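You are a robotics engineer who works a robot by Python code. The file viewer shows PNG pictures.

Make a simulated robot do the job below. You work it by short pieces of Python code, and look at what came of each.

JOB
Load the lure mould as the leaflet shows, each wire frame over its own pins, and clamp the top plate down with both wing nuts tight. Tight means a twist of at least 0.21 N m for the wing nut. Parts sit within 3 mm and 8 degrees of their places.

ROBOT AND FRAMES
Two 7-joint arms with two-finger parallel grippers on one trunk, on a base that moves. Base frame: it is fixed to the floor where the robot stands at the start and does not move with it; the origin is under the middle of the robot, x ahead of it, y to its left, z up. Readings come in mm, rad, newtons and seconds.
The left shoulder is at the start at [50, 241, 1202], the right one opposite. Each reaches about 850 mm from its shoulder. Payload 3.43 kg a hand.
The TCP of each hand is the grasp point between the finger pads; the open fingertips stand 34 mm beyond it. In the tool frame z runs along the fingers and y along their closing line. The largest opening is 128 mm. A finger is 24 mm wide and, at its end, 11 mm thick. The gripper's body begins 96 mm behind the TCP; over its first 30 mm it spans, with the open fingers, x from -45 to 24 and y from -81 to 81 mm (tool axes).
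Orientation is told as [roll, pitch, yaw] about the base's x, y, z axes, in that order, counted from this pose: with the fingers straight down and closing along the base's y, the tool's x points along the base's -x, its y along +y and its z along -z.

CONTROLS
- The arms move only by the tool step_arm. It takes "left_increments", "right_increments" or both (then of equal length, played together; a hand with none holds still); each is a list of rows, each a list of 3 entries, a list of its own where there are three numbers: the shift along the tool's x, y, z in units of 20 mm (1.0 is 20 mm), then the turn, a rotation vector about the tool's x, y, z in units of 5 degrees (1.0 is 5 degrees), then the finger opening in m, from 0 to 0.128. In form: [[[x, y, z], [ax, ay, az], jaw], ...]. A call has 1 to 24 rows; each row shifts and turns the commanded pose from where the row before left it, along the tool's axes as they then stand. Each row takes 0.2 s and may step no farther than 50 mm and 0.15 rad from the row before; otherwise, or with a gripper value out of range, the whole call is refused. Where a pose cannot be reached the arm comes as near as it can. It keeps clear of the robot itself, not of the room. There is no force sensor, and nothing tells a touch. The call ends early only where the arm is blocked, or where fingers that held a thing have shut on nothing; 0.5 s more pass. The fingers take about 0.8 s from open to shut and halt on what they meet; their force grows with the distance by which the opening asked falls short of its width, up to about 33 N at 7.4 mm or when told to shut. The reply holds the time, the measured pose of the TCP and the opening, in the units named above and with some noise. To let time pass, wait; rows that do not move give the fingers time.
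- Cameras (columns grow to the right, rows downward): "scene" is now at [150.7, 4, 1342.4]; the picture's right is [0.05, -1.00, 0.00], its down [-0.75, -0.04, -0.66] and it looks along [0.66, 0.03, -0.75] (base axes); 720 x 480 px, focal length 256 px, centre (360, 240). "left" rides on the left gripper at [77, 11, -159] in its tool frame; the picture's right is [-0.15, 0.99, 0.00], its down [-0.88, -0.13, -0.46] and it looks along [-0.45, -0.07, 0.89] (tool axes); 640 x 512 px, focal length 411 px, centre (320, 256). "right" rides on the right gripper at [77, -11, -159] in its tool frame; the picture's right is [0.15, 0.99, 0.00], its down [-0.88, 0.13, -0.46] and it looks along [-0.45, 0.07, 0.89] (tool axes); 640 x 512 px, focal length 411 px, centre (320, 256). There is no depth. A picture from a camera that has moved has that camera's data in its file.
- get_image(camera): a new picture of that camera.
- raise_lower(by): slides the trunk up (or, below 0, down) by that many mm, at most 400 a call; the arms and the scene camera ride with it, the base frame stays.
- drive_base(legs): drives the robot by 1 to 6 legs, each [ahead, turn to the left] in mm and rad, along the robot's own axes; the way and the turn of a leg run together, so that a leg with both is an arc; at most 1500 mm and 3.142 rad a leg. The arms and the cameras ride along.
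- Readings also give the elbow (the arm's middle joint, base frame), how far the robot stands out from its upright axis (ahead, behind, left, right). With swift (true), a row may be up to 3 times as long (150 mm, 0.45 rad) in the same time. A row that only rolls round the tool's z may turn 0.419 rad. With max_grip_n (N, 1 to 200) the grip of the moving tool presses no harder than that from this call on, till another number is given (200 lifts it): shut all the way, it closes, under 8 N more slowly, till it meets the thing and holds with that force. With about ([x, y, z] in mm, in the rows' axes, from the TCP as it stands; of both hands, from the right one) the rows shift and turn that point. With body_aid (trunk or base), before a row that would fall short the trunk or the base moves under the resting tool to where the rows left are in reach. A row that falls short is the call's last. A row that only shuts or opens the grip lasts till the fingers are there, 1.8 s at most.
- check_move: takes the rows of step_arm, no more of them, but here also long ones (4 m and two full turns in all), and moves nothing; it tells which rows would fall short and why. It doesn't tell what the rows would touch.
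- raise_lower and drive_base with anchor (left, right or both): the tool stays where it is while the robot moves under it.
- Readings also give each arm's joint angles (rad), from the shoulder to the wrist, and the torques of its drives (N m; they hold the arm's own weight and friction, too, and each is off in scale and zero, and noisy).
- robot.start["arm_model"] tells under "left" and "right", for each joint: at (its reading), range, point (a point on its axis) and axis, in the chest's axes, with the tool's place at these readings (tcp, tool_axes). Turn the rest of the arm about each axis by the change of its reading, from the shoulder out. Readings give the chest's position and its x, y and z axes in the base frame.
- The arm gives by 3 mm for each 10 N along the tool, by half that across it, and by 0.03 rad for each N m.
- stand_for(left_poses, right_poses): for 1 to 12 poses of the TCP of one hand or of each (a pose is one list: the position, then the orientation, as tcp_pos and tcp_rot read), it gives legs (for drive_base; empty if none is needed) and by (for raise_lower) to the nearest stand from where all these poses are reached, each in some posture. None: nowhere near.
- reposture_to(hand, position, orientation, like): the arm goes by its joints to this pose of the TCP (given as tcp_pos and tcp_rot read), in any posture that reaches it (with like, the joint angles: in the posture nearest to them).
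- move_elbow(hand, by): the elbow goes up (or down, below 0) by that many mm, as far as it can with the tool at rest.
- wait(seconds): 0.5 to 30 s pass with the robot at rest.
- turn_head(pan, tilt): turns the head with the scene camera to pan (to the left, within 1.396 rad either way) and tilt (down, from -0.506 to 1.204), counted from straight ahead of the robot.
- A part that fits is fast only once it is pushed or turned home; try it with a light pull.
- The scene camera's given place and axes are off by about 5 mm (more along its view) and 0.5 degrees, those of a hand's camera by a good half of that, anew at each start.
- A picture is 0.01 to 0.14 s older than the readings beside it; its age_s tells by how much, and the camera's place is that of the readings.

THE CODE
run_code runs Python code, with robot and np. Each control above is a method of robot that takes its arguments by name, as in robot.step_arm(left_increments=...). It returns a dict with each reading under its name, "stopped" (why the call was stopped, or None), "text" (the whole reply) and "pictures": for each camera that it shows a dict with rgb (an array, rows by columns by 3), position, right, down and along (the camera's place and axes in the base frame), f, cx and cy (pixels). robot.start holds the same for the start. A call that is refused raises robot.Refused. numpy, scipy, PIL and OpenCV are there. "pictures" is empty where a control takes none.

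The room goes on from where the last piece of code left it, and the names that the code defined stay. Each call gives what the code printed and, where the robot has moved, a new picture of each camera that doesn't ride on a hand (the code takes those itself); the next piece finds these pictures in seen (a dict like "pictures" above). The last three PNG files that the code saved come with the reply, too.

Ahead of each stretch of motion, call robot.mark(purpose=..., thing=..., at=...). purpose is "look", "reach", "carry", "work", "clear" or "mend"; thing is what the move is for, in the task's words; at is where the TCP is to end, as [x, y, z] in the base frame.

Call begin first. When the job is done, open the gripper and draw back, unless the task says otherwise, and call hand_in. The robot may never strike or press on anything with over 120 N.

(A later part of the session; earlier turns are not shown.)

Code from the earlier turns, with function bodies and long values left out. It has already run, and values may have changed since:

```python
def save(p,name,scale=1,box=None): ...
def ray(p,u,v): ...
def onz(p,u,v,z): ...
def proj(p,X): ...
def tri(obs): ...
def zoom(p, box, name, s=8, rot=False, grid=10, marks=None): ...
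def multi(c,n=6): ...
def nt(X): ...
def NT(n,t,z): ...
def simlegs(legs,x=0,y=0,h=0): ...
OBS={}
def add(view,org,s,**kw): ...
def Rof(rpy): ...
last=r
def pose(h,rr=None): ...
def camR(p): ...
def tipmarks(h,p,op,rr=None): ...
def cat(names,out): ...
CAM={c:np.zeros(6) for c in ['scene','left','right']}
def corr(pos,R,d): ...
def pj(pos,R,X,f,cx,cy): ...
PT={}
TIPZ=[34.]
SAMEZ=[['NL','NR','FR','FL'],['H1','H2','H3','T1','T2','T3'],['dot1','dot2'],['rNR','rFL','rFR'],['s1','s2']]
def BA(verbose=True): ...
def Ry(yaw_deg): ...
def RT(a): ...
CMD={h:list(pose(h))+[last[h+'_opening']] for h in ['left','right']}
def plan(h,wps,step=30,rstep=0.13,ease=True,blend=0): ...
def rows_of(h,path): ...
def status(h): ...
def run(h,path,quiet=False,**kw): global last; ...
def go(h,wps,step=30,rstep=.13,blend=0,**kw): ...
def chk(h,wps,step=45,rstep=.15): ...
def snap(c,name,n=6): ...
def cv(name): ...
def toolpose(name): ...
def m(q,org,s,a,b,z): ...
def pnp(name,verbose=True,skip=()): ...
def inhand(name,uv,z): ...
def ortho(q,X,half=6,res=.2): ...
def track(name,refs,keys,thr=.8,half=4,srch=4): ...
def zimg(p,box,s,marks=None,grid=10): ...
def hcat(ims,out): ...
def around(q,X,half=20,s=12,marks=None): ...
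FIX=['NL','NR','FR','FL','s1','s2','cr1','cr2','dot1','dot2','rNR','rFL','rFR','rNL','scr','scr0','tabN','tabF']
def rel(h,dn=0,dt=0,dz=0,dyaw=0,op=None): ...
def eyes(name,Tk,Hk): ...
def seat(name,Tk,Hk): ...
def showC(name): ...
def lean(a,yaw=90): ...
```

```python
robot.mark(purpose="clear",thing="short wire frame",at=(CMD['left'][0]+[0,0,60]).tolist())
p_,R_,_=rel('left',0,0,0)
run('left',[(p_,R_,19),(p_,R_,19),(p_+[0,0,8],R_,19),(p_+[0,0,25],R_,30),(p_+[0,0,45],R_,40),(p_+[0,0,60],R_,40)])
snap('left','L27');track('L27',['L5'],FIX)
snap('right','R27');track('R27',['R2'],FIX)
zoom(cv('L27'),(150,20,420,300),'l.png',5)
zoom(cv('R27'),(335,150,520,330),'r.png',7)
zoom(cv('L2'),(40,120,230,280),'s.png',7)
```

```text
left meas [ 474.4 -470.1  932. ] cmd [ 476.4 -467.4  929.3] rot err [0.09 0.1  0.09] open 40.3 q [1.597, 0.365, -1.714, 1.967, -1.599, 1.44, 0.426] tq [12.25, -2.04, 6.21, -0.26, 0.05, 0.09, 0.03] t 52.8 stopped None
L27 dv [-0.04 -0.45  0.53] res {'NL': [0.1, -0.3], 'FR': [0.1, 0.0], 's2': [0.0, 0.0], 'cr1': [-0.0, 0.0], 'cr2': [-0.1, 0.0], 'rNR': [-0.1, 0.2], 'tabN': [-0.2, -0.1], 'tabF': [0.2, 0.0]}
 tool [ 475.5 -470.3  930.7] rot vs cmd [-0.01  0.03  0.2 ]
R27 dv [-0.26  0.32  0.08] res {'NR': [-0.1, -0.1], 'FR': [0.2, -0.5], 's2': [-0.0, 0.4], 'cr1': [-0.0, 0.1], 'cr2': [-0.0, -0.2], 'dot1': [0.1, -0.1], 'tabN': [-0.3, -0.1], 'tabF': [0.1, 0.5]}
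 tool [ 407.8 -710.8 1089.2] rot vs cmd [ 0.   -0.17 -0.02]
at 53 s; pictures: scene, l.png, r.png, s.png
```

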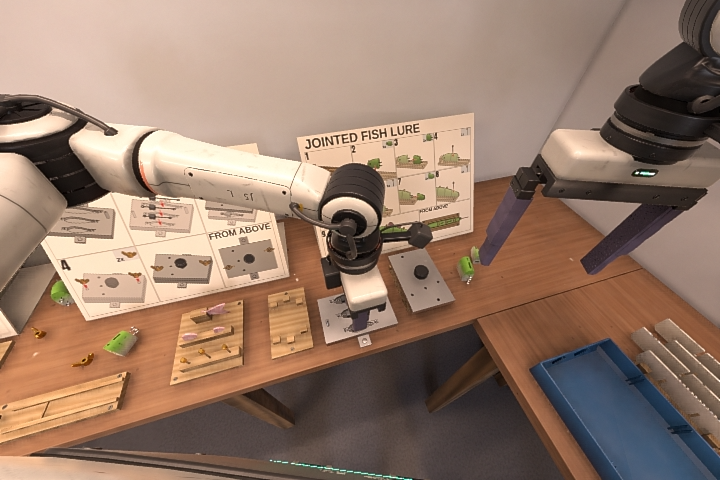

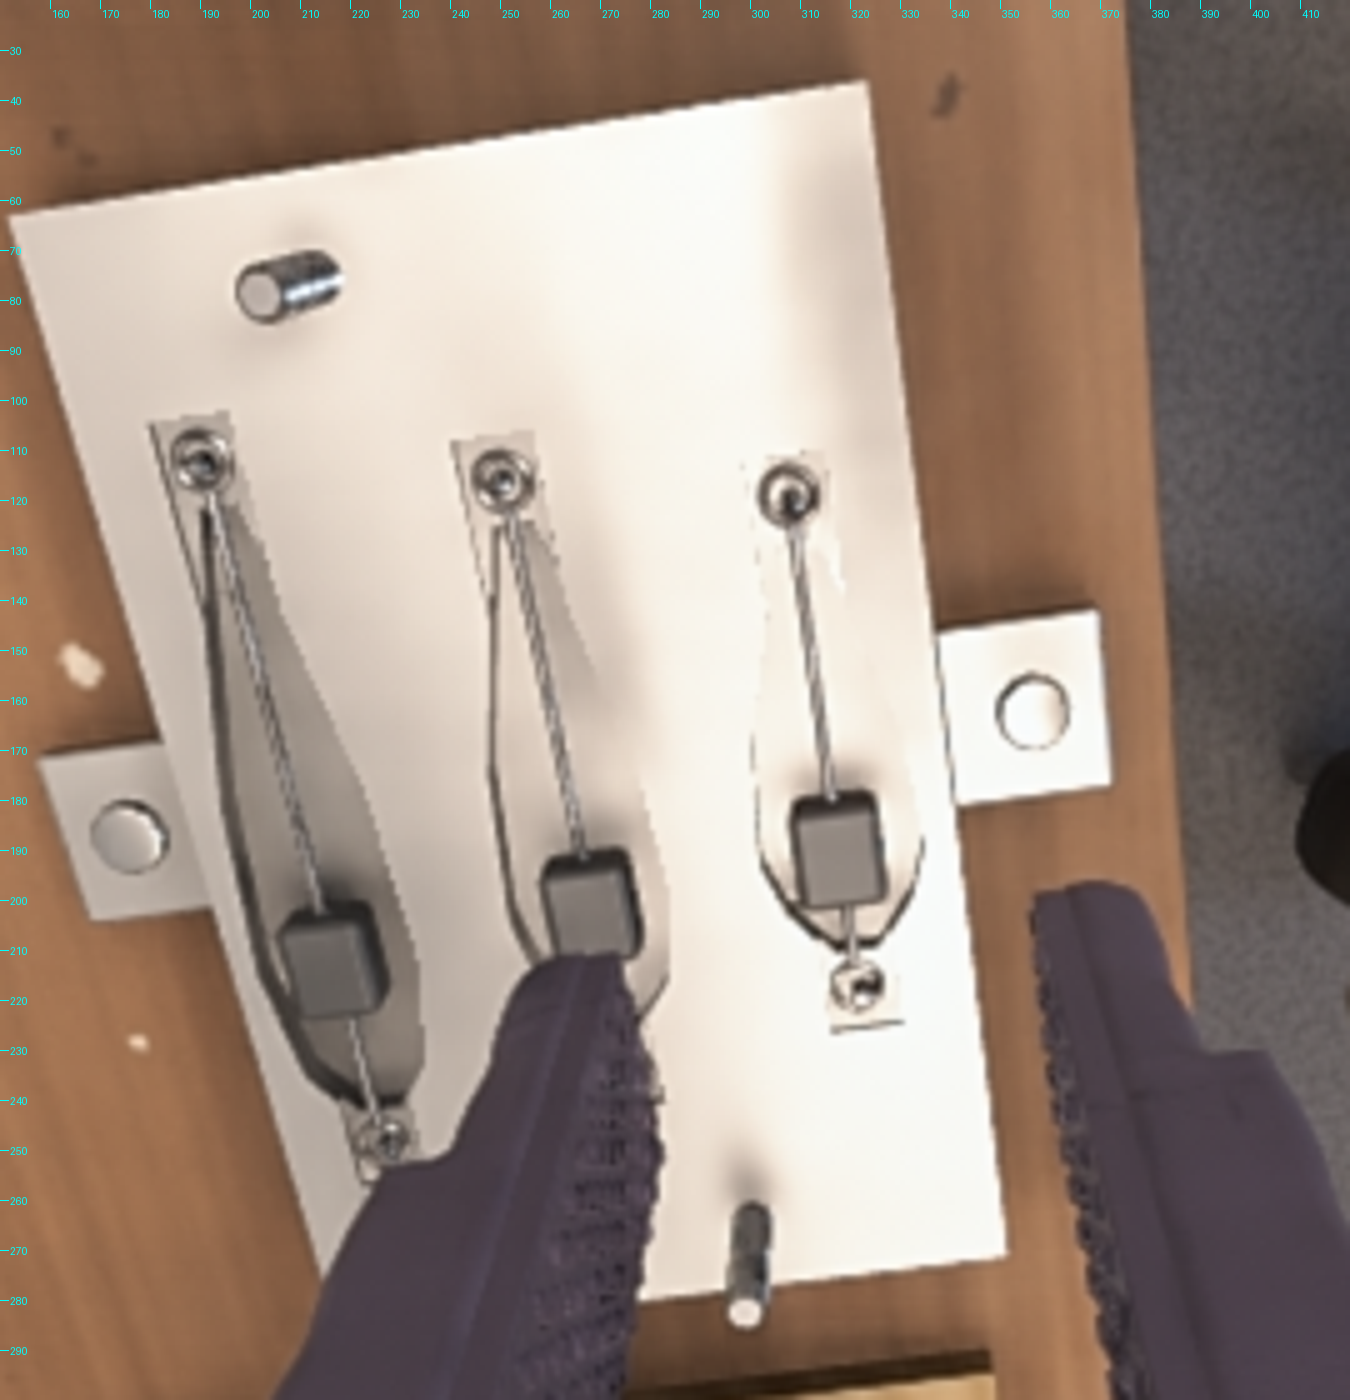

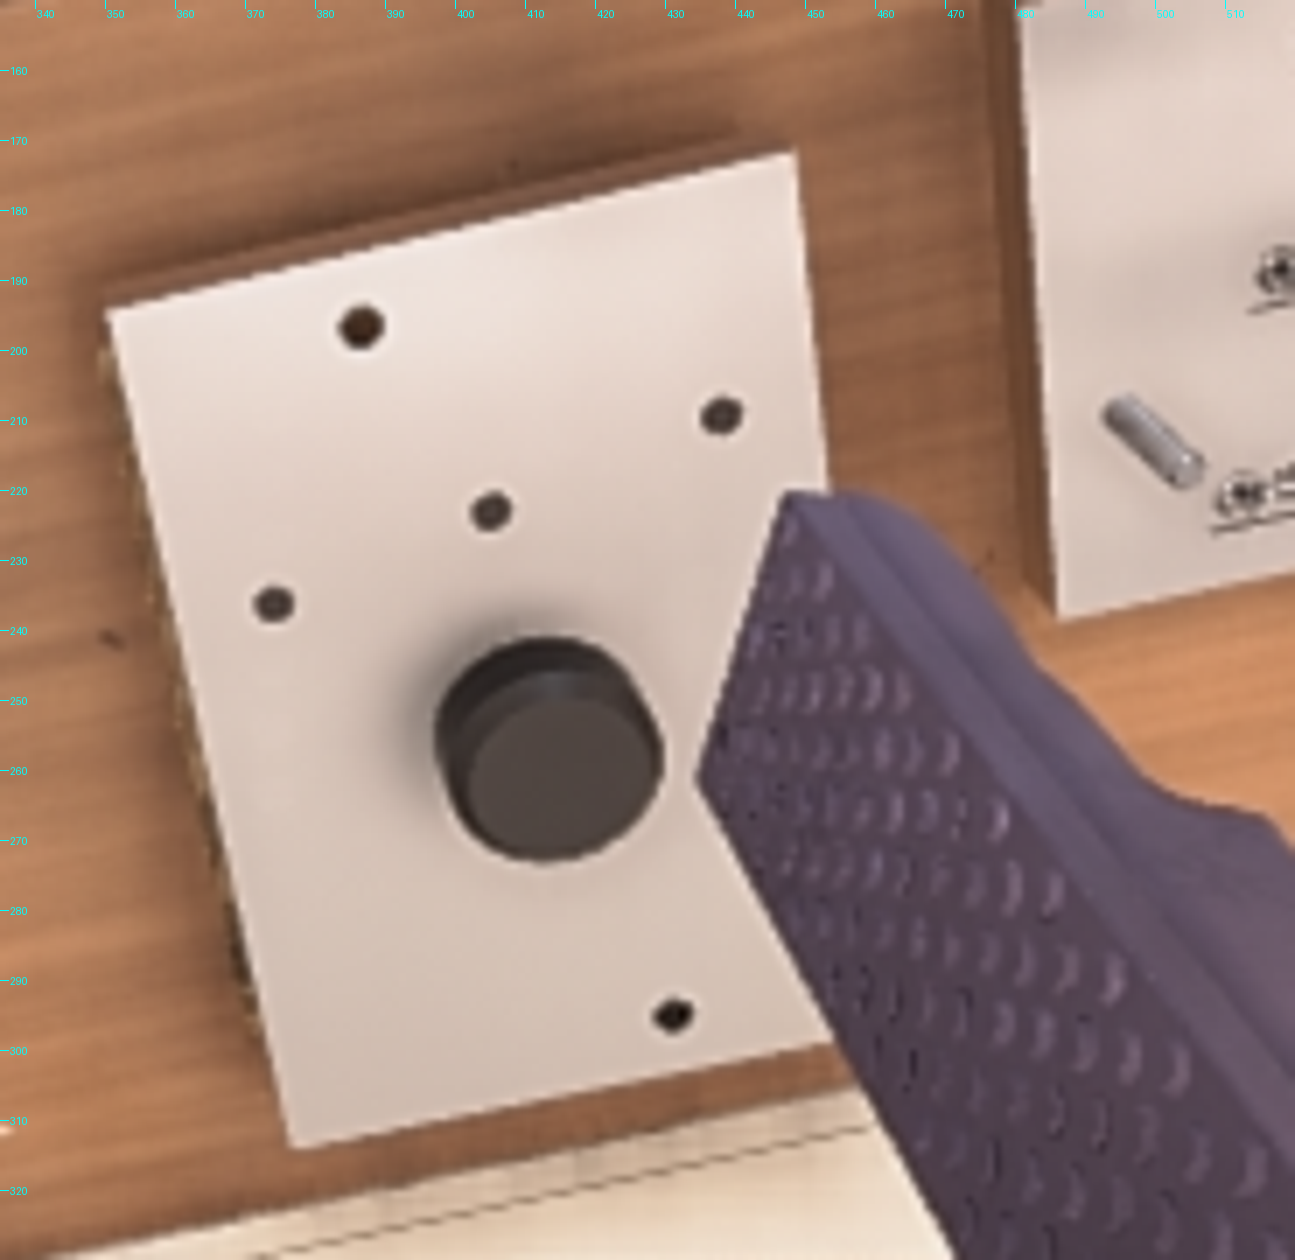

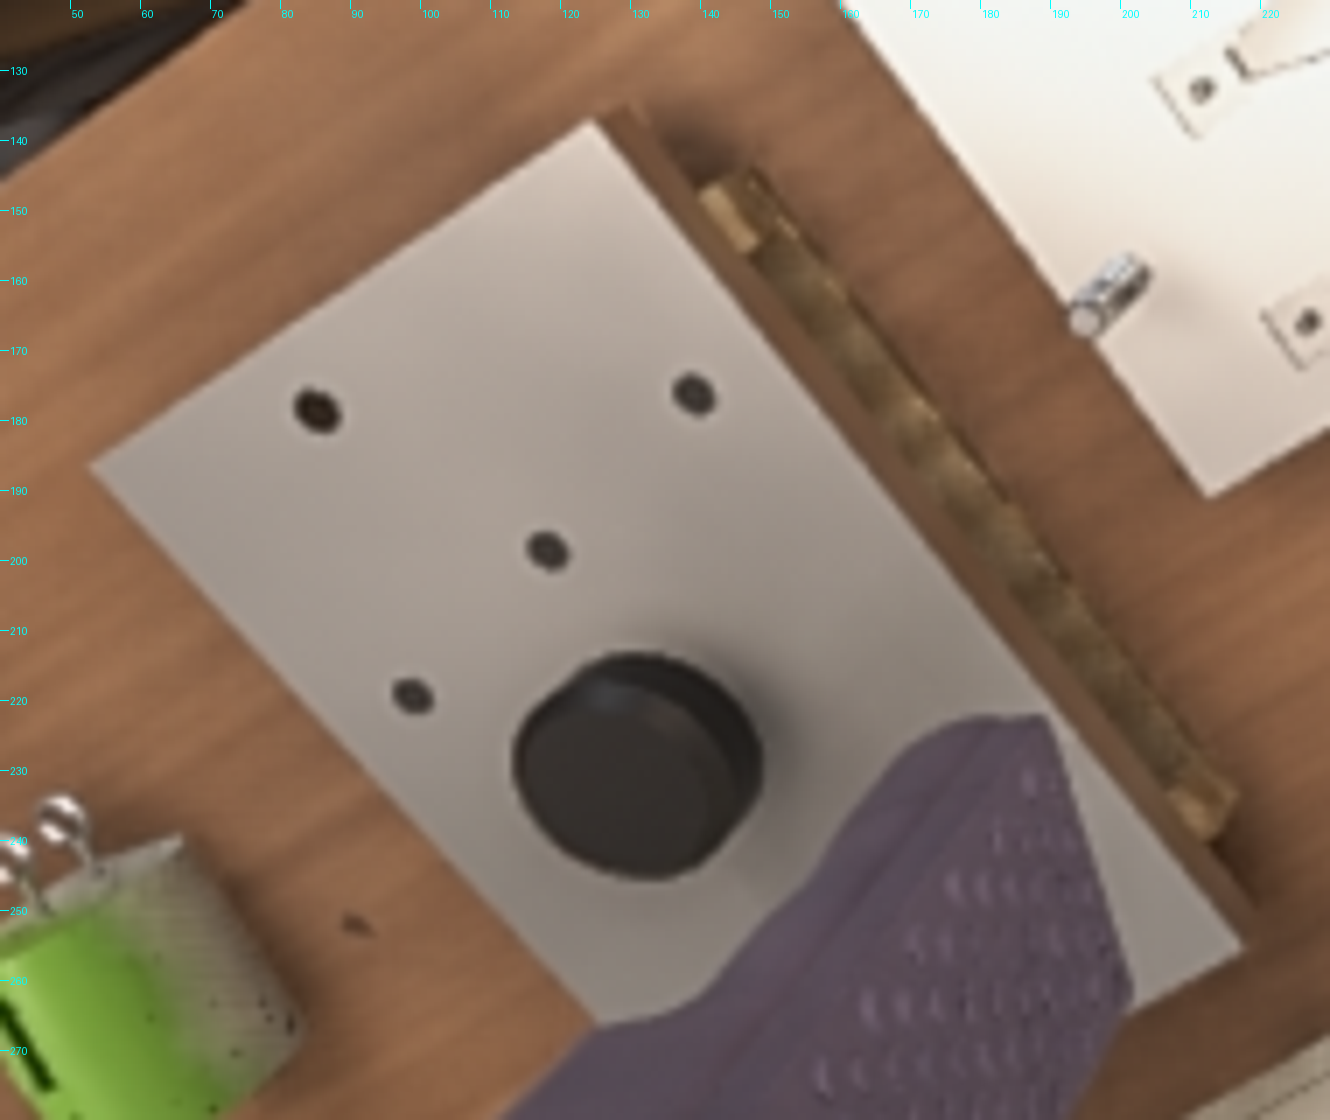

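```python
add('R27',(335,150),7,pNR=(105,311),pNL=(795,151),pFR=(293,1150),h1=(361,327),h2=(673,1015),g1=(273,604),g2=(491,511),g3=(721,415),knob=(560,778),dot3=(112,638))
add('L2',(40,120),7,pNR=(87,465),pNL=(591,118),pFL=(1246,947),h1=(317,411),g1=(412,696),g2=(548,551),g3=(694,394),knob=(617,781),dot3=(356,924))
add('L27',(150,20),5,NR=(867,79),dot1=(947,95),s1=(745,1310),s2=(259,293))
add('L19',(200,100),5,s1=(1187,223));add('L20',(200,100),5,s1=(1166,145))
SAMEZ+=[['pNR','pNL','h1','g1','g2','g3']];SAMEZ[2].append('dot3')
for v in ['L6','L7','L8','L13','L14','L15','L17','L18','L22','L24','L25','L26','L11']:
    for k in OBS: OBS[k].pop(v,None)
BA()
for k in ['NL','NR','FL','FR','s1','s2','pNR','pNL','h1','g1','g2','g3','knob','dot3']: print(k,nt(PT[k]))
zp=PT['h1'][2];q=cv('R27')
for k in ['h2','pFR']: PT[k]=onz(q,*OBS[k]['R27'],zp);print(k,nt(PT[k]))
PT['pFL']=onz(cv('L2'),*OBS['pFL']['L2'],zp);print(nt(PT['pFL']))
print(np.linalg.norm(PT['h1']-PT['h2']),np.linalg.norm(PT['s1']-PT['s2']),nt((PT['h1']+PT['h2'])/2))
print('hole',m(q,(335,150),7,337,330,zp),m(q,(335,150),7,385,324,zp),'knob',m(q,(335,150),7,433,745,PT['knob'][2]-10),m(q,(335,150),7,665,755,PT['knob'][2]-2))
zoom(cv('S2'),(20,310,150,385),'s.png',10)
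```

```text
R0 rms 0.21 [('s1', [-0.1, 0.9])] [ 0.8 -0.1  0.5]
S2 rms 0.23 [] [-0. -0.  0.]
L2 rms 2.13 [('knob', [0.0, 0.8]), ('dot3', [1.2, -18.9])] [-0.2 -0.3  0.2]
R2 rms 0.21 [] [-0.3  0.5 -0.1]
L3 rms 0.2 [] [ 0.7 -0.6 -0.1]
L4 rms 0.14 [] [-0.4  0.4  0.8]
L5 rms 0.12 [] [ 1.1 -0.4 -0.4]
L9 rms 0.18 [] [-0.4  1.2 -1.1]
L10 rms 0.23 [] [-0.3  0.3 -0.4]
L12 rms 0.24 [] [ 0.1 -0.   0.4]
L16 rms 0.21 [] [-0.  -0.4 -0.2]
L19 rms 0.17 [] [ 0.  -0.2 -0.4]
L20 rms 0.17 [] [0.4 0.1 0. ]
L21 rms 0.36 [('rNR', [0.1, 1.0]), ('tabF', [0.8, 0.5])] [-0.4 -0.2  0.2]
L23 rms 0.13 [] [-0.5  0.7  0.7]
L27 rms 0.16 [] [-0.2 -0.4  0.3]
R27 rms 1.92 [('dot3', [-10.8, 0.4])] [-0.3  0.1 -0.2]
tip left [-0.  -0.2]; tip left [ 0.1 -0.5]; tip left [-0.4 -0.3]; tip left [0.5 0.9]; tip right [ 0.2 -0.5]; tip right [-0.1  0.3]; tip right [ 0.  -0.9]; tip right [-0.3  0.7]; 
scene [-0.41 -0.41  1.27] [-0.08  0.15 -0.15]
left [ 0.47 -3.76 -3.69] [-0.14  0.14 -0.01]
right [ 2.14 -2.24  4.22] [0.14 0.28 0.18]
tipz 31.579333321952
NL [ 460.7 -404.8  834. ]
NR [ 460.9 -555.6  834.1]
FL [ 559.4 -404.8  834.1]
FR [ 559.4 -555.3  834.1]
s1 [ 496.  -416.   859.9]
s2 [ 526.3 -544.3  859.6]
pNR [ 469.9 -690.2  845.5]
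pNL [ 469.9 -591.2  845.7]
h1 [ 481.1 -654.8  845.6]
g1 [ 521.2 -675.1  845.7]
g2 [ 514.2 -640.8  845.7]
g3 [ 507.  -605.7  845.7]
knob [ 544.9 -640.3  873.1]
dot3 [ 531.2 -712.7  819. ]
h2 [ 609.7 -624.8  845.6]
pFR [ 621.1 -689.9  845.6]
[ 620.5 -591.2  845.6]
132.0992807054226 131.9085922513543 [ 545.4 -639.8  845.6]
hole [ 480.7 -658.3  845.6] [ 481.5 -651.4  845.6] knob [ 541.5 -656.8  863.1] [ 546.8 -624.8  871.1]
at 53 s; pictures: s.png
```

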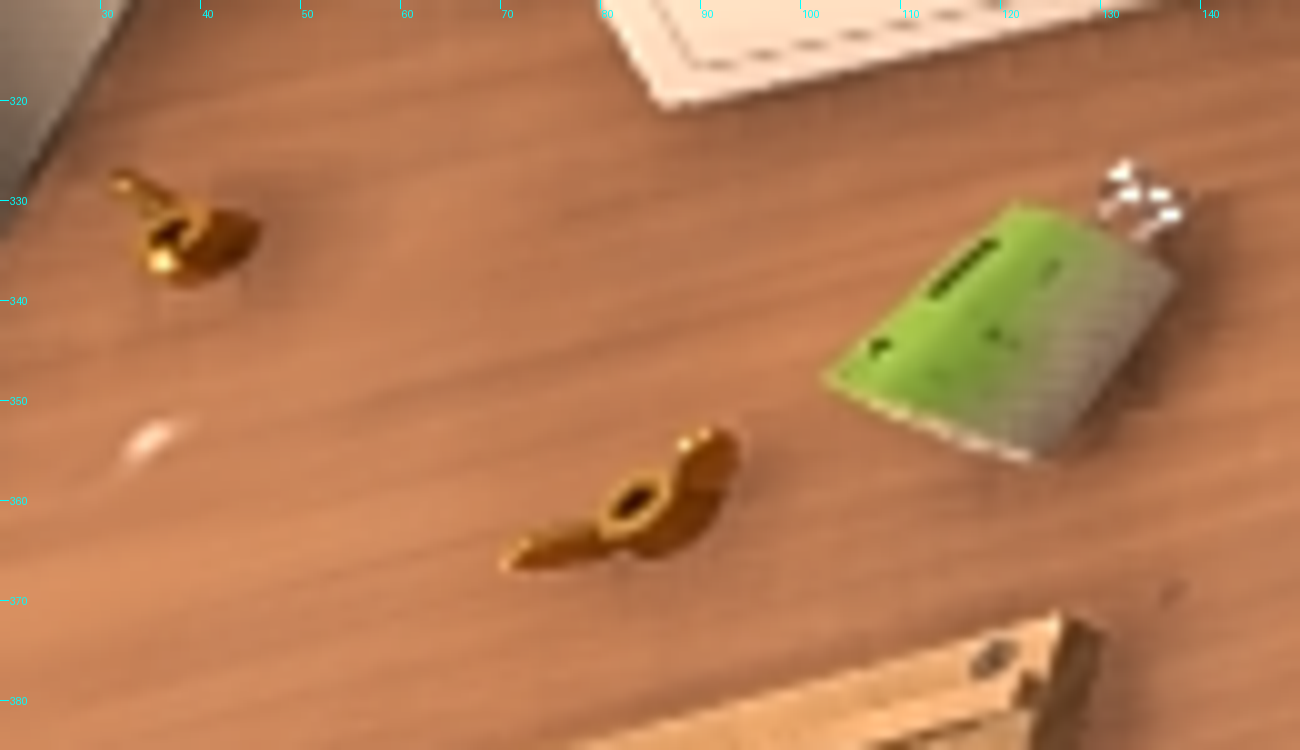

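```python
OBS.pop('dot3');PT.pop('dot3');BA(False)
add('S0',(200,205),12,n1=(842,741),n1a=(772,768),n1b=(897,688),n2=(277,565),n2a=(228,521),n2b=(311,580),cr3=(327,731),gr1=(1181,473))
add('S2',(20,310),10,n1=(632,502),n1a=(508,560),n1b=(695,437),n2=(168,232),n2a=(122,181),n2b=(161,261),cr3=(150,440),gr1=(1122,172))
add('L0',(420,150),7,n2=(1068,405),n2a=(1162,449),n2b=(1016,386),cr3=(929,191),n1a=(290,222),n1b=(170,378))
for k in ['n1','n1a','n1b','n2','n2a','n2b','cr3','gr1']:
    X,e=tri([(cv(v),*uv) for v,uv in OBS[k].items()]);PT[k]=X;print(k,nt(X),np.round(e,1).tolist())
q=cv('S2')
print('green',[m(q,(20,310),10,a,b,z) for a,b,z in [(1040,460,818),(1180,280,818),(820,375,855),(1015,203,852)]])
print('leaf',m(q,(20,310),10,660,108,818),m(cv('S0'),(200,205),12,77,592,818),nt(onz(cv('S0'),158,128,1088)))
for k in ['NL','NR','FL','FR','s1','s2','pNR','pNL','h1','knob']: print(k,nt(PT[k]))
print(CAM,TIPZ)
```

```text
n1 [559.5  37.8 830.4] [[-0.1, -0.2], [0.2, 0.3]]
n1a [551.8  50.3 836.6] [[0.0, -0.1], [0.1, -0.2], [-0.0, -0.6]]
n1b [566.   25.2 836.2] [[-0.3, -0.6], [0.5, 0.3], [-0.3, -0.6]]
n2 [644.2 146.6 830.6] [[0.2, -0.2], [0.1, 0.3], [0.8, 0.0]]
n2a [655.5 155.2 835.7] [[0.0, -0.2], [0.1, 0.3], [0.4, 0.1]]
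n2b [633.1 138.1 836.3] [[-0.0, -0.4], [0.4, 0.5], [0.5, -0.1]]
cr3 [604.4 140.4 820.3] [[0.1, -0.3], [0.2, 0.3], [0.4, -0.2]]
gr1 [598.4 -40.2 841.4] [[0.0, 0.0], [-0.0, -0.0]]
green [array([553.7, -23.4, 818. ]), array([585. , -40.2, 818. ]), array([562.2,  -8. , 855. ]), array([590.4, -30.1, 852. ])]
leaf [656.7  75.  818. ] [661.9 192.9 818. ] [ 800.4  185.5 1088. ]
NL [ 460.7 -404.8  834.1]
NR [ 460.8 -555.7  834.2]
FL [ 559.4 -404.9  834.1]
FR [ 559.2 -555.5  834.2]
s1 [ 495.9 -416.1  859.9]
s2 [ 526.2 -544.5  859.7]
pNR [ 469.6 -690.1  846.4]
pNL [ 469.8 -591.3  846.4]
h1 [ 480.8 -654.8  846.4]
knob [ 544.6 -640.2  873.8]
{'scene': array([-0.38838777, -0.43115924,  1.03419746, -0.00131905,  0.00287816,
       -0.00233856]), 'left': array([ 6.38824135e-01, -3.82185248e+00, -3.81429379e+00, -2.71016306e-03,
        1.64741118e-03, -9.24941804e-05]), 'right': array([ 2.10573127e+00, -2.32107084e+00,  4.40014767e+00,  2.24151788e-03,
        5.01716958e-03,  3.33070243e-03])} [np.float64(31.654353201305625)]
at 53 s; pictures: none, as the robot has not moved
```

```python
def run2(pl,pr,**kw):
    global last
    n=max(len(pl),len(pr));pl=pl+[pl[-1]]*(n-len(pl));pr=[tuple(CMD['right'])]*(n-len(pr))+pr
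    for i in range(0,n,24):
        a,b=pl[i:i+24],pr[i:i+24]
        last=robot.step_arm(left_increments=rows_of('left',a),right_increments=rows_of('right',b),**kw)
        CMD['left']=list(a[-1]);CMD['right']=list(b[-1])
        if last['stopped']:
            print(last['text'])
            for h in CMD: CMD[h][0],CMD[h][1]=pose(h)
            break
    status('left');status('right')
tl=NT(559.5,38,897);tr=NT(544.8,-640.2,922)
wl_=[(NT(490,-400,985),RT(94),40),(NT(552,0,985),RT(117),40),(tl+[0,0,45],RT(119.5),34),(tl,RT(119.5),30)]
wr_=[(tr+NT(-10,-5,45),RT(0),64),(tr,RT(0),56)]
chk('left',wl_);chk('right',wr_)
robot.mark(purpose="reach",thing="top plate",at=tr.tolist())
run2(plan('left',wl_,step=38,blend=1),plan('right',wr_,step=25,blend=1))
snap('left','L28');snap('right','R28');track('R28',['R27'],FIX+['h1','g1','g2','g3','pNR','pNL'])
q=cv('L28');zoom(q,(250,150,390,280),'l.png',9,marks=[proj(q,PT[k]) for k in['n1','n1a','n1b']])
q=cv('R28');zoom(q,(180,30,640,380),'r.png',3,grid=20,marks=[proj(q,X) for X in PT.values()])
```

```text
every row is in reach
every row is in reach
left meas [558.2  36.9 898.1] cmd [559.5  38.  897. ] rot err [-0.18  0.14  0.18] open 30.1 q [1.665, 1.972, -1.864, 2.014, -1.691, 1.401, -0.611] tq [1.64, -2.13, 5.82, 0.1, -0.04, -0.03, 0.03] t 56.8 stopped None
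right meas [ 546.  -639.7  920.7] cmd [ 544.8 -640.2  922. ] rot err [-0.06 -0.15  0.16] open 55.0 q [1.431, 0.447, -1.525, 1.562, -1.698, 1.555, -2.417] tq [12.0, -0.09, 7.65, -0.35, -0.01, -0.02, 0.16] t 56.8 stopped None
R28 dv [-0.16 -0.79  0.88] res {'NR': [-0.1, -0.4], 'FR': [0.4, -0.6], 's2': [-0.1, 0.2], 'cr1': [-0.2, 0.1], 'cr2': [0.1, -0.3], 'dot1': [-0.3, 0.2], 'tabF': [-0.2, 0.7], 'pNR': [0.2, 0.1], 'pNL': [0.2, -0.1], 'h1': [-0.0, 0.2], 'g1': [0.0, -0.2], 'g2': [-0.1, -0.0], 'g3': [-0.2, -0.0]}
 tool [ 544.1 -641.6  920.1] rot vs cmd [-0.19 -0.11  0.14]
at 57 s; pictures: scene, l.png, r.png
```

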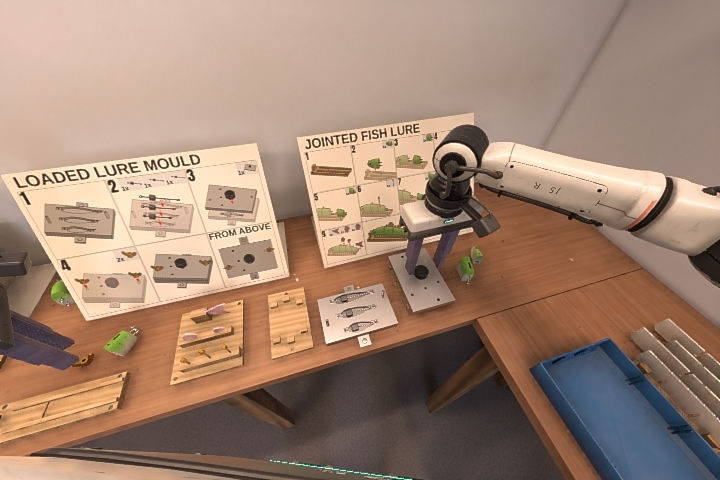

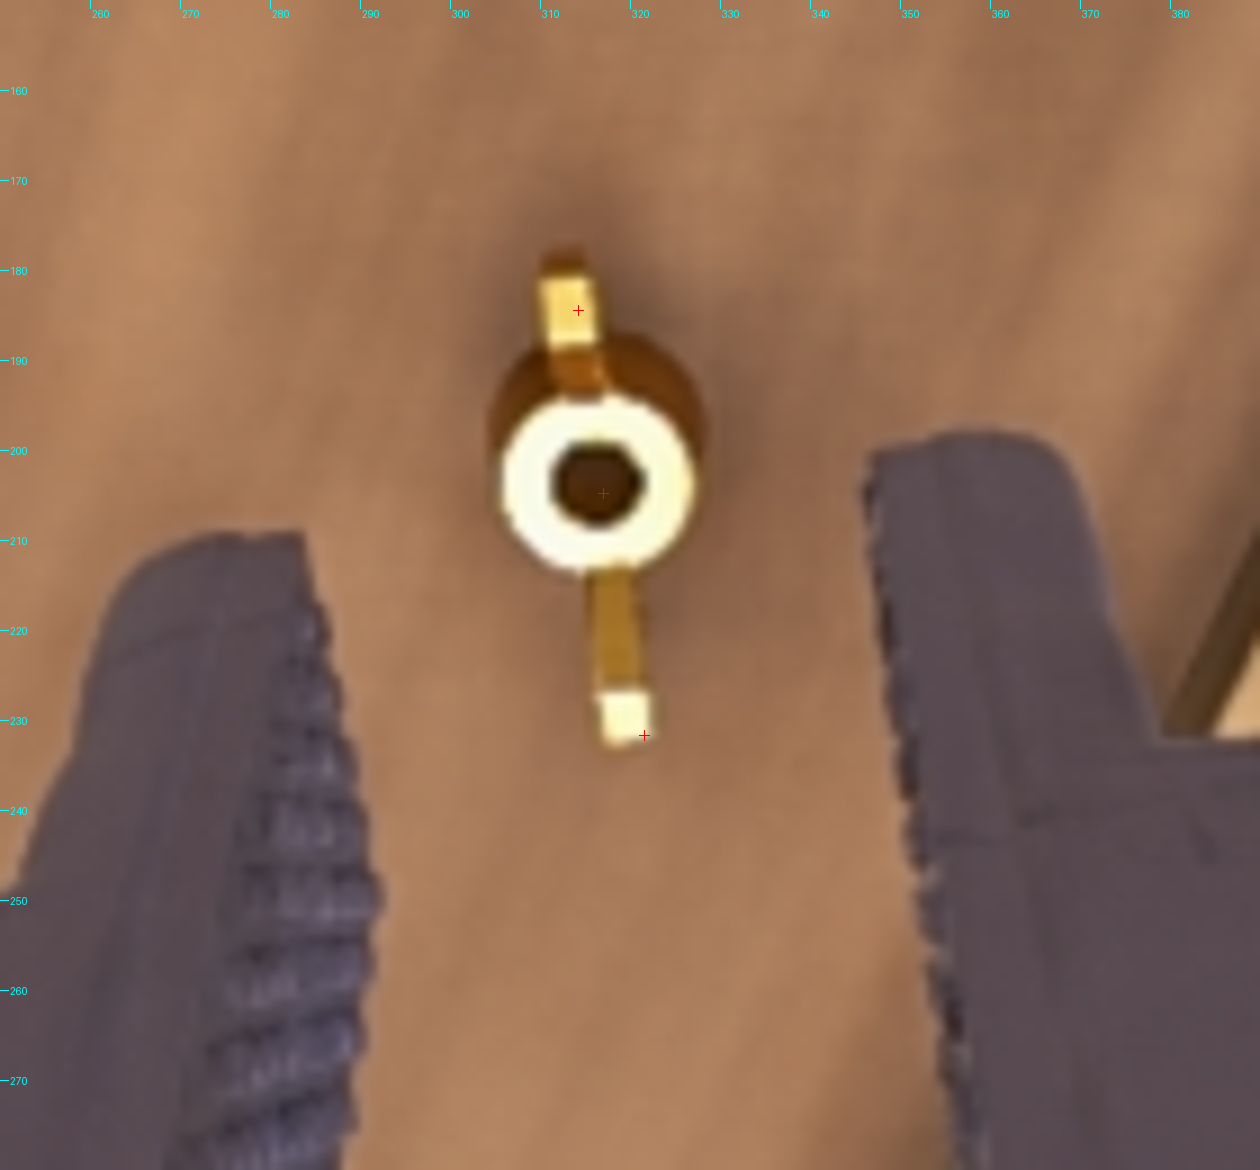

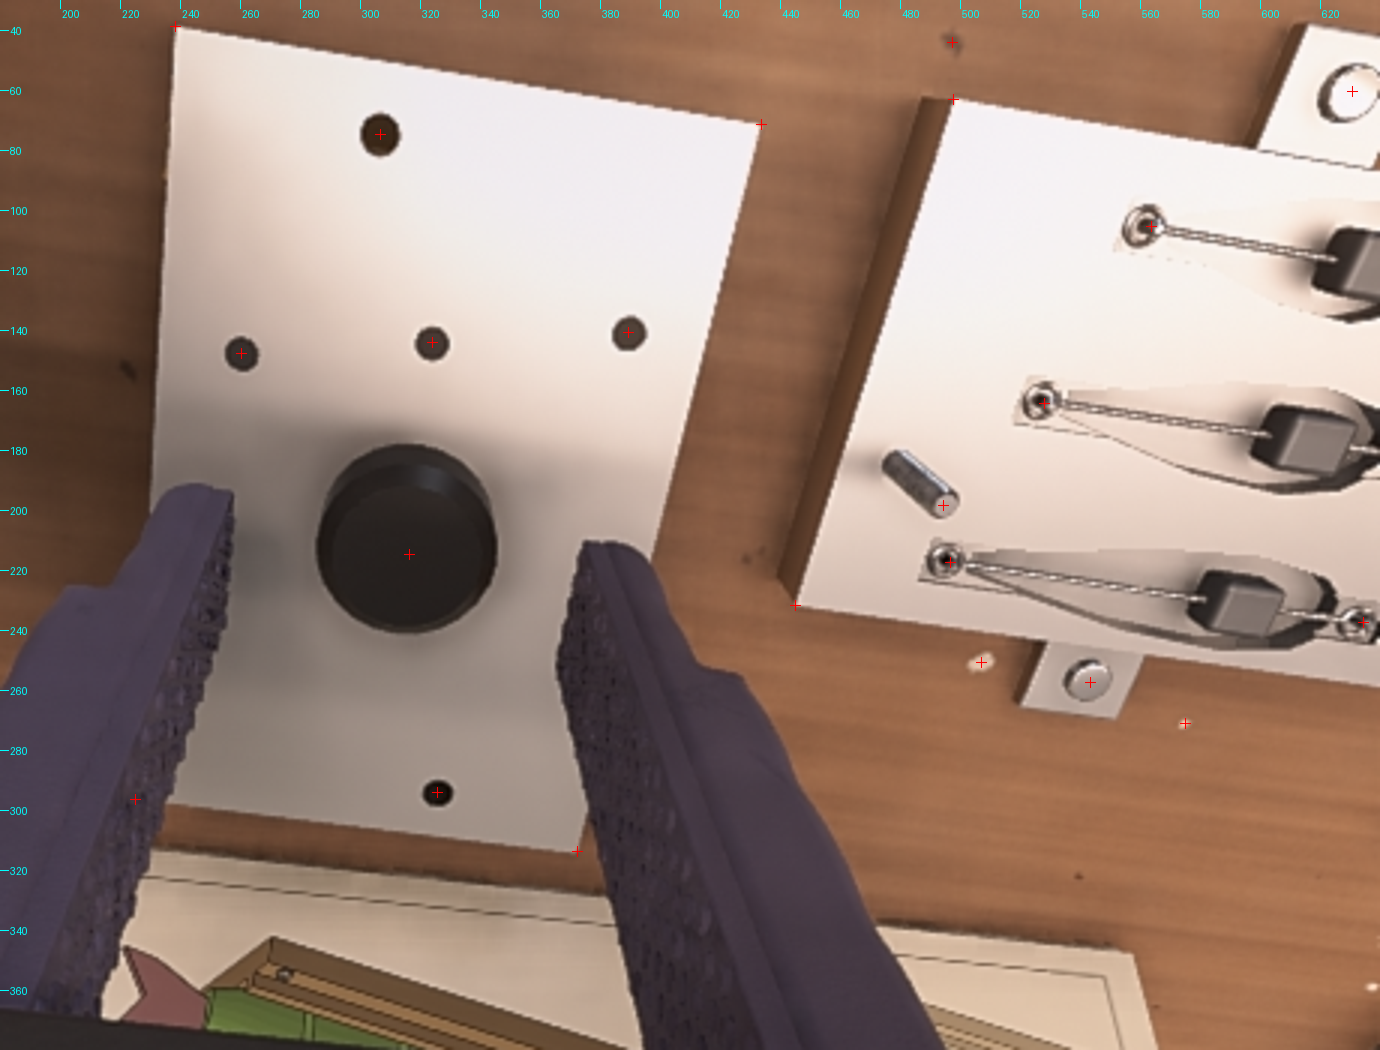

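```python
add('R28',(180,30),3,h2=(438,793),pFL=(577,852),knob=(407,556))
BA(False)
t_,R_=toolpose('R28');ctr=(PT['h1']+PT['h2'])/2;d=nt(ctr-t_);print(d,[(k,nt(PT[k])) for k in ['h1','h2','knob','s1','s2','NL']])
robot.mark(purpose="reach",thing="top plate",at=rel('right',d[0],d[1],-32)[0].tolist())
go('right',[rel('right',d[0],d[1],-32,0,46)],step=15)
go('right',[(None,None,0)],max_grip_n=200)
snap('right','R29');track('R29',['R28'],FIX)
q=cv('R29');zoom(q,(180,20,640,380),'r.png',3,grid=20,marks=[proj(q,X) for X in PT.values()])
```

```text
[  2.    2.1 -75.4] [('h1', array([ 480.9, -654.7,  846.5])), ('h2', array([ 611.2, -624.3,  843.4])), ('knob', array([ 545. , -640.5,  873.8])), ('s1', array([ 496. , -416.1,  860.1])), ('s2', array([ 526.2, -544.4,  859.8])), ('NL', array([ 460.7, -404.9,  834.2]))]
right meas [ 547.3 -637.6  889.9] cmd [ 546.8 -638.1  890. ] rot err [-0.16 -0.06 -0.13] open 45.0 q [1.384, 0.429, -1.555, 1.531, -1.738, 1.504, -2.421] tq [11.87, 0.3, 6.94, 0.17, 0.06, 0.02, 0.15] t 58.4 stopped None
right meas [ 547.3 -638.1  890. ] cmd [ 546.8 -638.1  890. ] rot err [-0.27 -0.1  -0.13] open 31.3 q [1.384, 0.429, -1.555, 1.531, -1.74, 1.504, -2.421] tq [11.39, 0.78, 7.84, -0.07, 0.25, -0.17, 0.04] t 59.4 stopped None
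R29 dv [0.14 0.51 0.53] res {'NR': [-0.1, -0.3], 'FR': [0.4, -0.7], 's2': [0.0, 0.4], 'cr1': [-0.2, 0.2], 'cr2': [0.0, -0.3], 'dot1': [-0.1, 0.3], 'tabF': [0.1, 0.5]}
 tool [ 546.6 -639.6  889.7] rot vs cmd [-0.21 -0.14 -0.15]
at 59 s; pictures: scene, r.png
```

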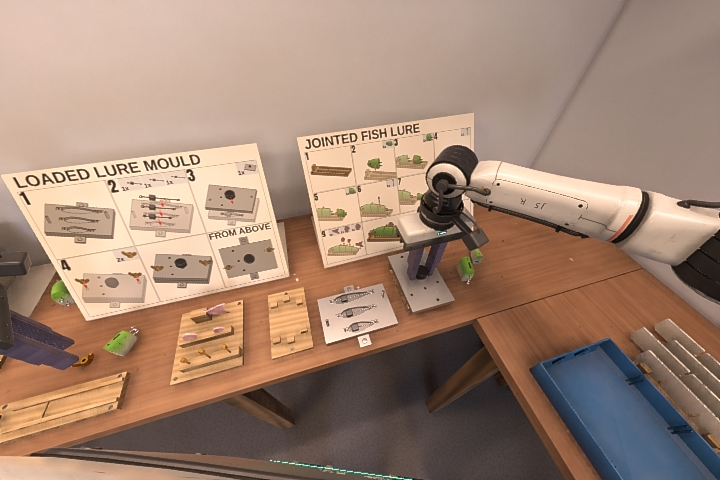

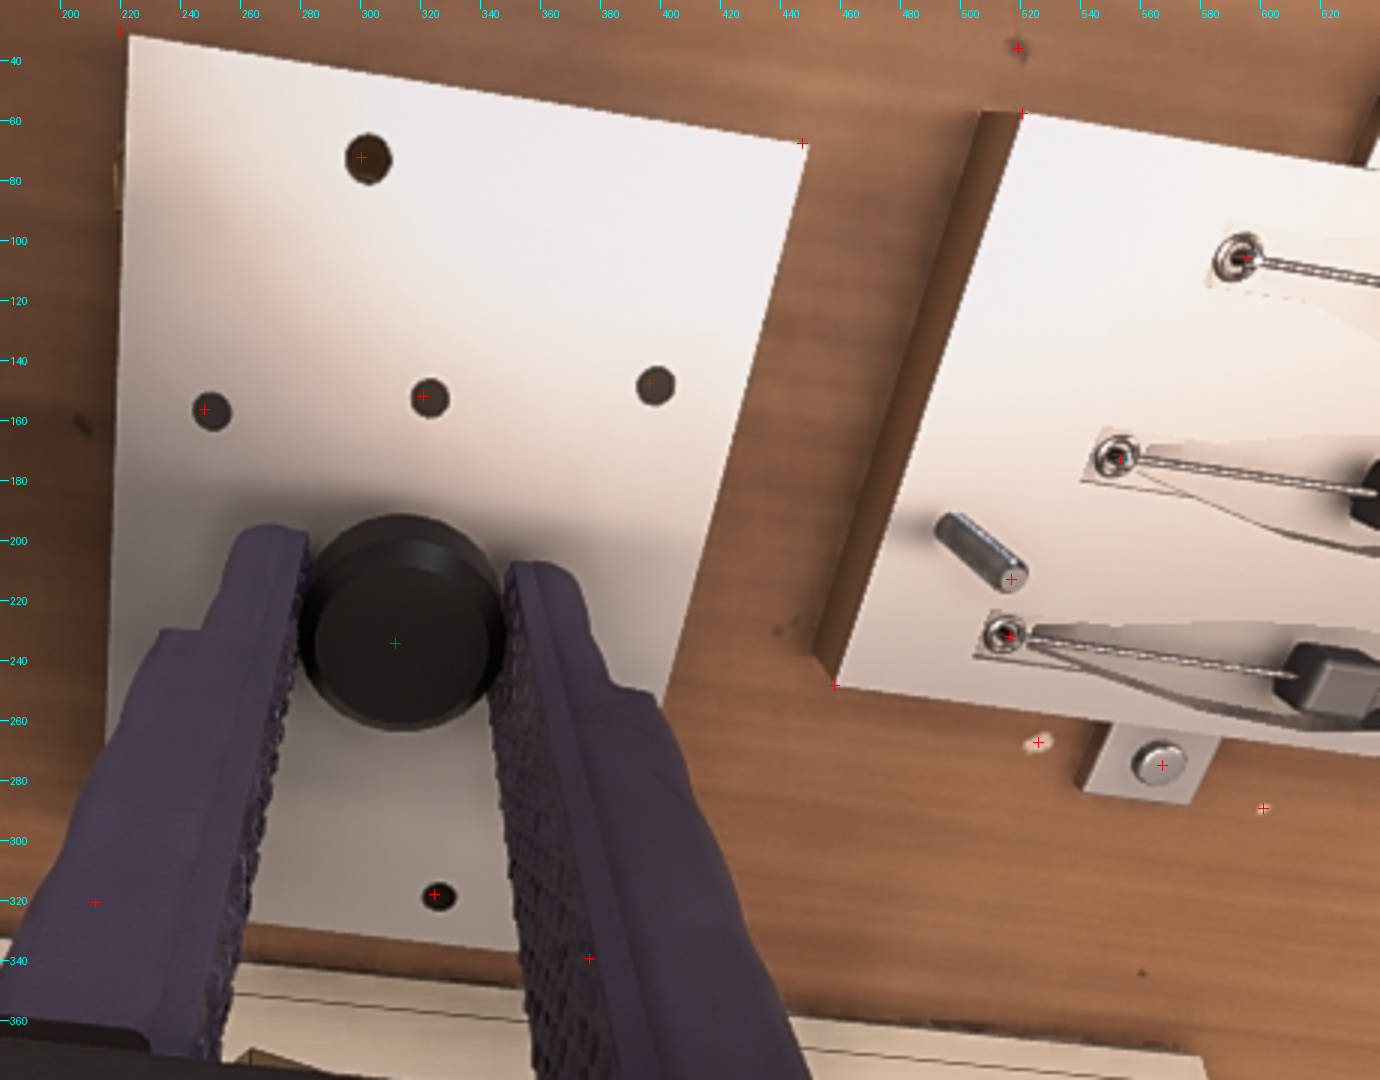

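```python
q2=cv('L2');zs=np.arange(825,846,.25);zb=zs[np.argmin([np.linalg.norm(proj(q2,[*PT['pNL'][:2],z])-[40+630/7,120+103/7]) for z in zs])];print('bottom',zb)
zp=846.4
PL={k:inhand('R29',(180+a/3,20+b/3),zp) for k,(a,b) in dict(h1=(369,159),h2=(440,897),g1=(212,412),g2=(430,398),g3=(656,386),pNR=(128,34),pNL=(809,144)).items()}
print({k:v.round(1) for k,v in PL.items()},np.linalg.norm(PL['h1']-PL['h2']))
TH=zp-zb
Rg=RT(-90);a=Rg@(PL['h1']-PL['h2']);b=PT['s1']-PT['s2'];da=np.degrees(np.arctan2(b[1],b[0])-np.arctan2(a[1],a[0]));print(da)
Rg=RT(-90+da)
tgt=(PT['s1']+PT['s2'])/2+[0,0,TH+7]-Rg@(PL['h1']+PL['h2'])/2+NT(0,1.3,0);print(nt(tgt))
p0=CMD['right'][0]
wps=[(p0+[0,0,50],None,None),((p0+tgt)/2*[1,1,0]+[0,0,952],RT(-45),None),(tgt+[0,0,22],Rg,None),(tgt,Rg,None)]
chk('right',wps)
robot.mark(purpose="carry",thing="top plate",at=(tgt-[0,0,33]).tolist())
go('right',wps,step=14,rstep=.12,blend=1.2)
snap('right','R30');track('R30',['L3','L21','L10','L16'],['cr2','dot2','rNR','rFL','rFR','rNL','scr','scr0'])
q=cv('R30');t_,R_=toolpose('R30');zoom(q,(100,0,600,380),'r.png',3,grid=20,marks=[proj(q,PT[k]) for k in FIX]+[proj(q,t_+R_@v) for v in PL.values()])
```

```text
bottom 833.75
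{'h1': array([ 65.6, -13.9,  43.3]), 'h2': array([-62.8,  16.5,  43.3]), 'g1': array([ 25.3, -34.1,  43.4]), 'g2': array([32.5,  0.1, 43.2]), 'g3': array([39.6, 35.2, 43.1]), 'pNR': array([ 76.6, -49.4,  43.4]), 'pNL': array([77. , 49.2, 43. ])} 132.0316819028906
-0.06960843342245367
[ 509.8 -480.4  922.9]
every row is in reach
right meas [ 510.8 -480.2  923.9] cmd [ 509.8 -480.4  922.9] rot err [ 0.05 -0.29 -0.19] open 31.3 q [1.386, 0.127, -1.51, 1.649, -1.758, 1.62, -0.442] tq [11.77, -1.6, 9.32, -0.1, 0.16, -0.02, 0.11] t 63.8 stopped None
R30 dv [0.04 0.57 0.3 ] res {'rFR': [0.0, 0.1]}
 tool [ 510.  -480.9  923.9] rot vs cmd [-0.08 -0.31 -0.09]
at 64 s; pictures: scene, r.png
```

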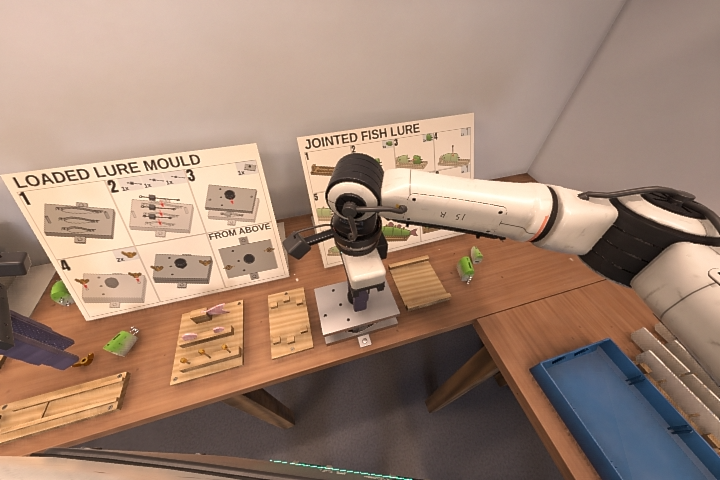

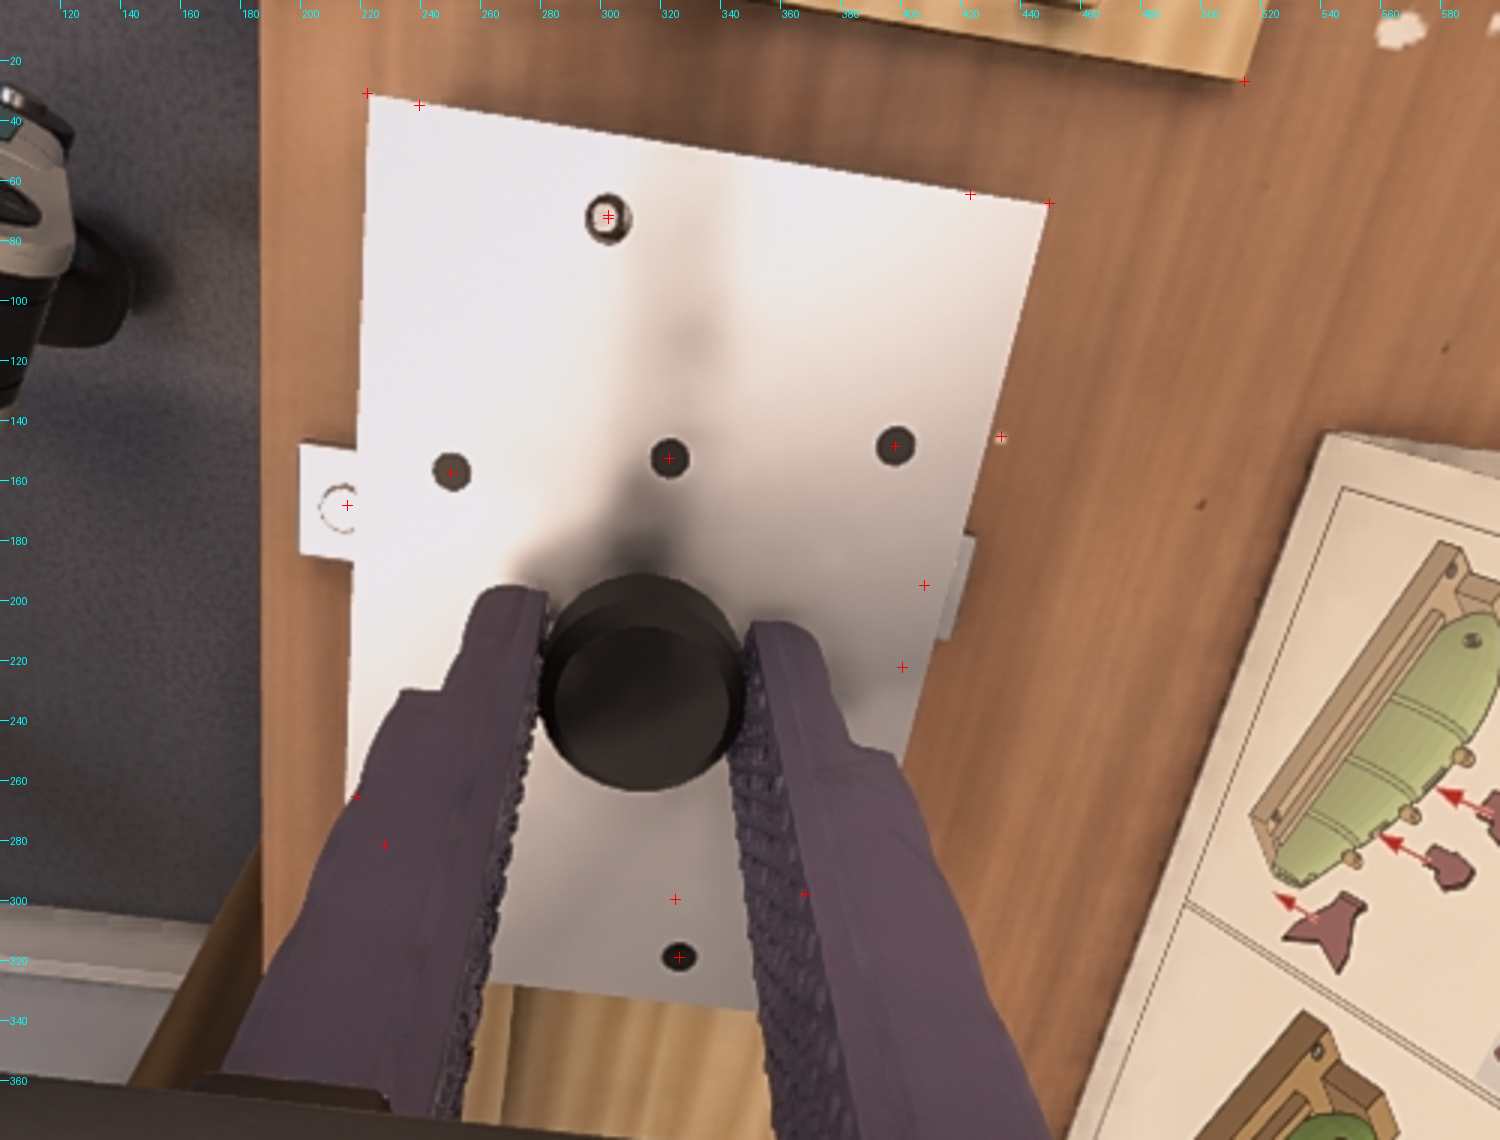

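```python
add('L5',(170,30),4,tNr=(1091,468),tNl=(1095,640),tFr=(40,622),tFl=(88,781))
add('L27',(150,20),5,tNr=(1098,609),tNl=(1112,785),tFr=(38,762),tFl=(92,921))
add('L10',(200,0),3,tNl=(1010,872),tNr=(1122,857),tFl=(1090,127),tFr=(1242,106))
add('L2',(140,10),7,tNl=(503,169),tNr=(361,270),dot4=(1298,1288))
add('L3',(0,0),2,dot4=(268,665))
add('R29',(180,20),3,dot4=(1142,973))
add('R28',(180,30),3,dot4=(1078,876))
SAMEZ[-1]=['pNR','pNL','h1','g1','g2','g3','h2','pFL'];SAMEZ[2]=['dot1','dot2','dot4']
BA(False)
print([(k,nt(PT[k])) for k in ['tNr','tNl','tFr','tFl','dot4','s1','s2','h1','h2']])
q=cv('R30')
ks=['s1','tNl','tNr','cr2','tFl','tFr','dot4','rFR'];ORG={k:tuple(proj(q,PT[k]).round().astype(int)-12) for k in ks};print(ORG)
hcat([around(q,PT[k],12,16) for k in ks[:4]],'l.png');hcat([around(q,PT[k],12,16) for k in ks[4:]],'r.png')
```

```text
[('tNr', array([ 439.3, -492. ,  822.7])), ('tNl', array([ 439.3, -468.6,  823.1])), ('tFr', array([ 580.4, -491.8,  822.8])), ('tFl', array([ 580.7, -468.4,  822.3])), ('dot4', array([ 627.6, -456.3,  818.1])), ('s1', array([ 495.9, -416.1,  860. ])), ('s2', array([ 526.1, -544.4,  859.7])), ('h1', array([ 480.8, -654.7,  846.4])), ('h2', array([ 609.2, -624.6,  846.4]))]
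{'s1': (np.int64(291), np.int64(60)), 'tNl': (np.int64(190), np.int64(135)), 'tNr': (np.int64(189), np.int64(172)), 'cr2': (np.int64(422), np.int64(134)), 'tFl': (np.int64(414), np.int64(166)), 'tFr': (np.int64(405), np.int64(200)), 'dot4': (np.int64(488), np.int64(156)), 'rFR': (np.int64(503), np.int64(15))}
at 64 s; pictures: l.png, r.png
```

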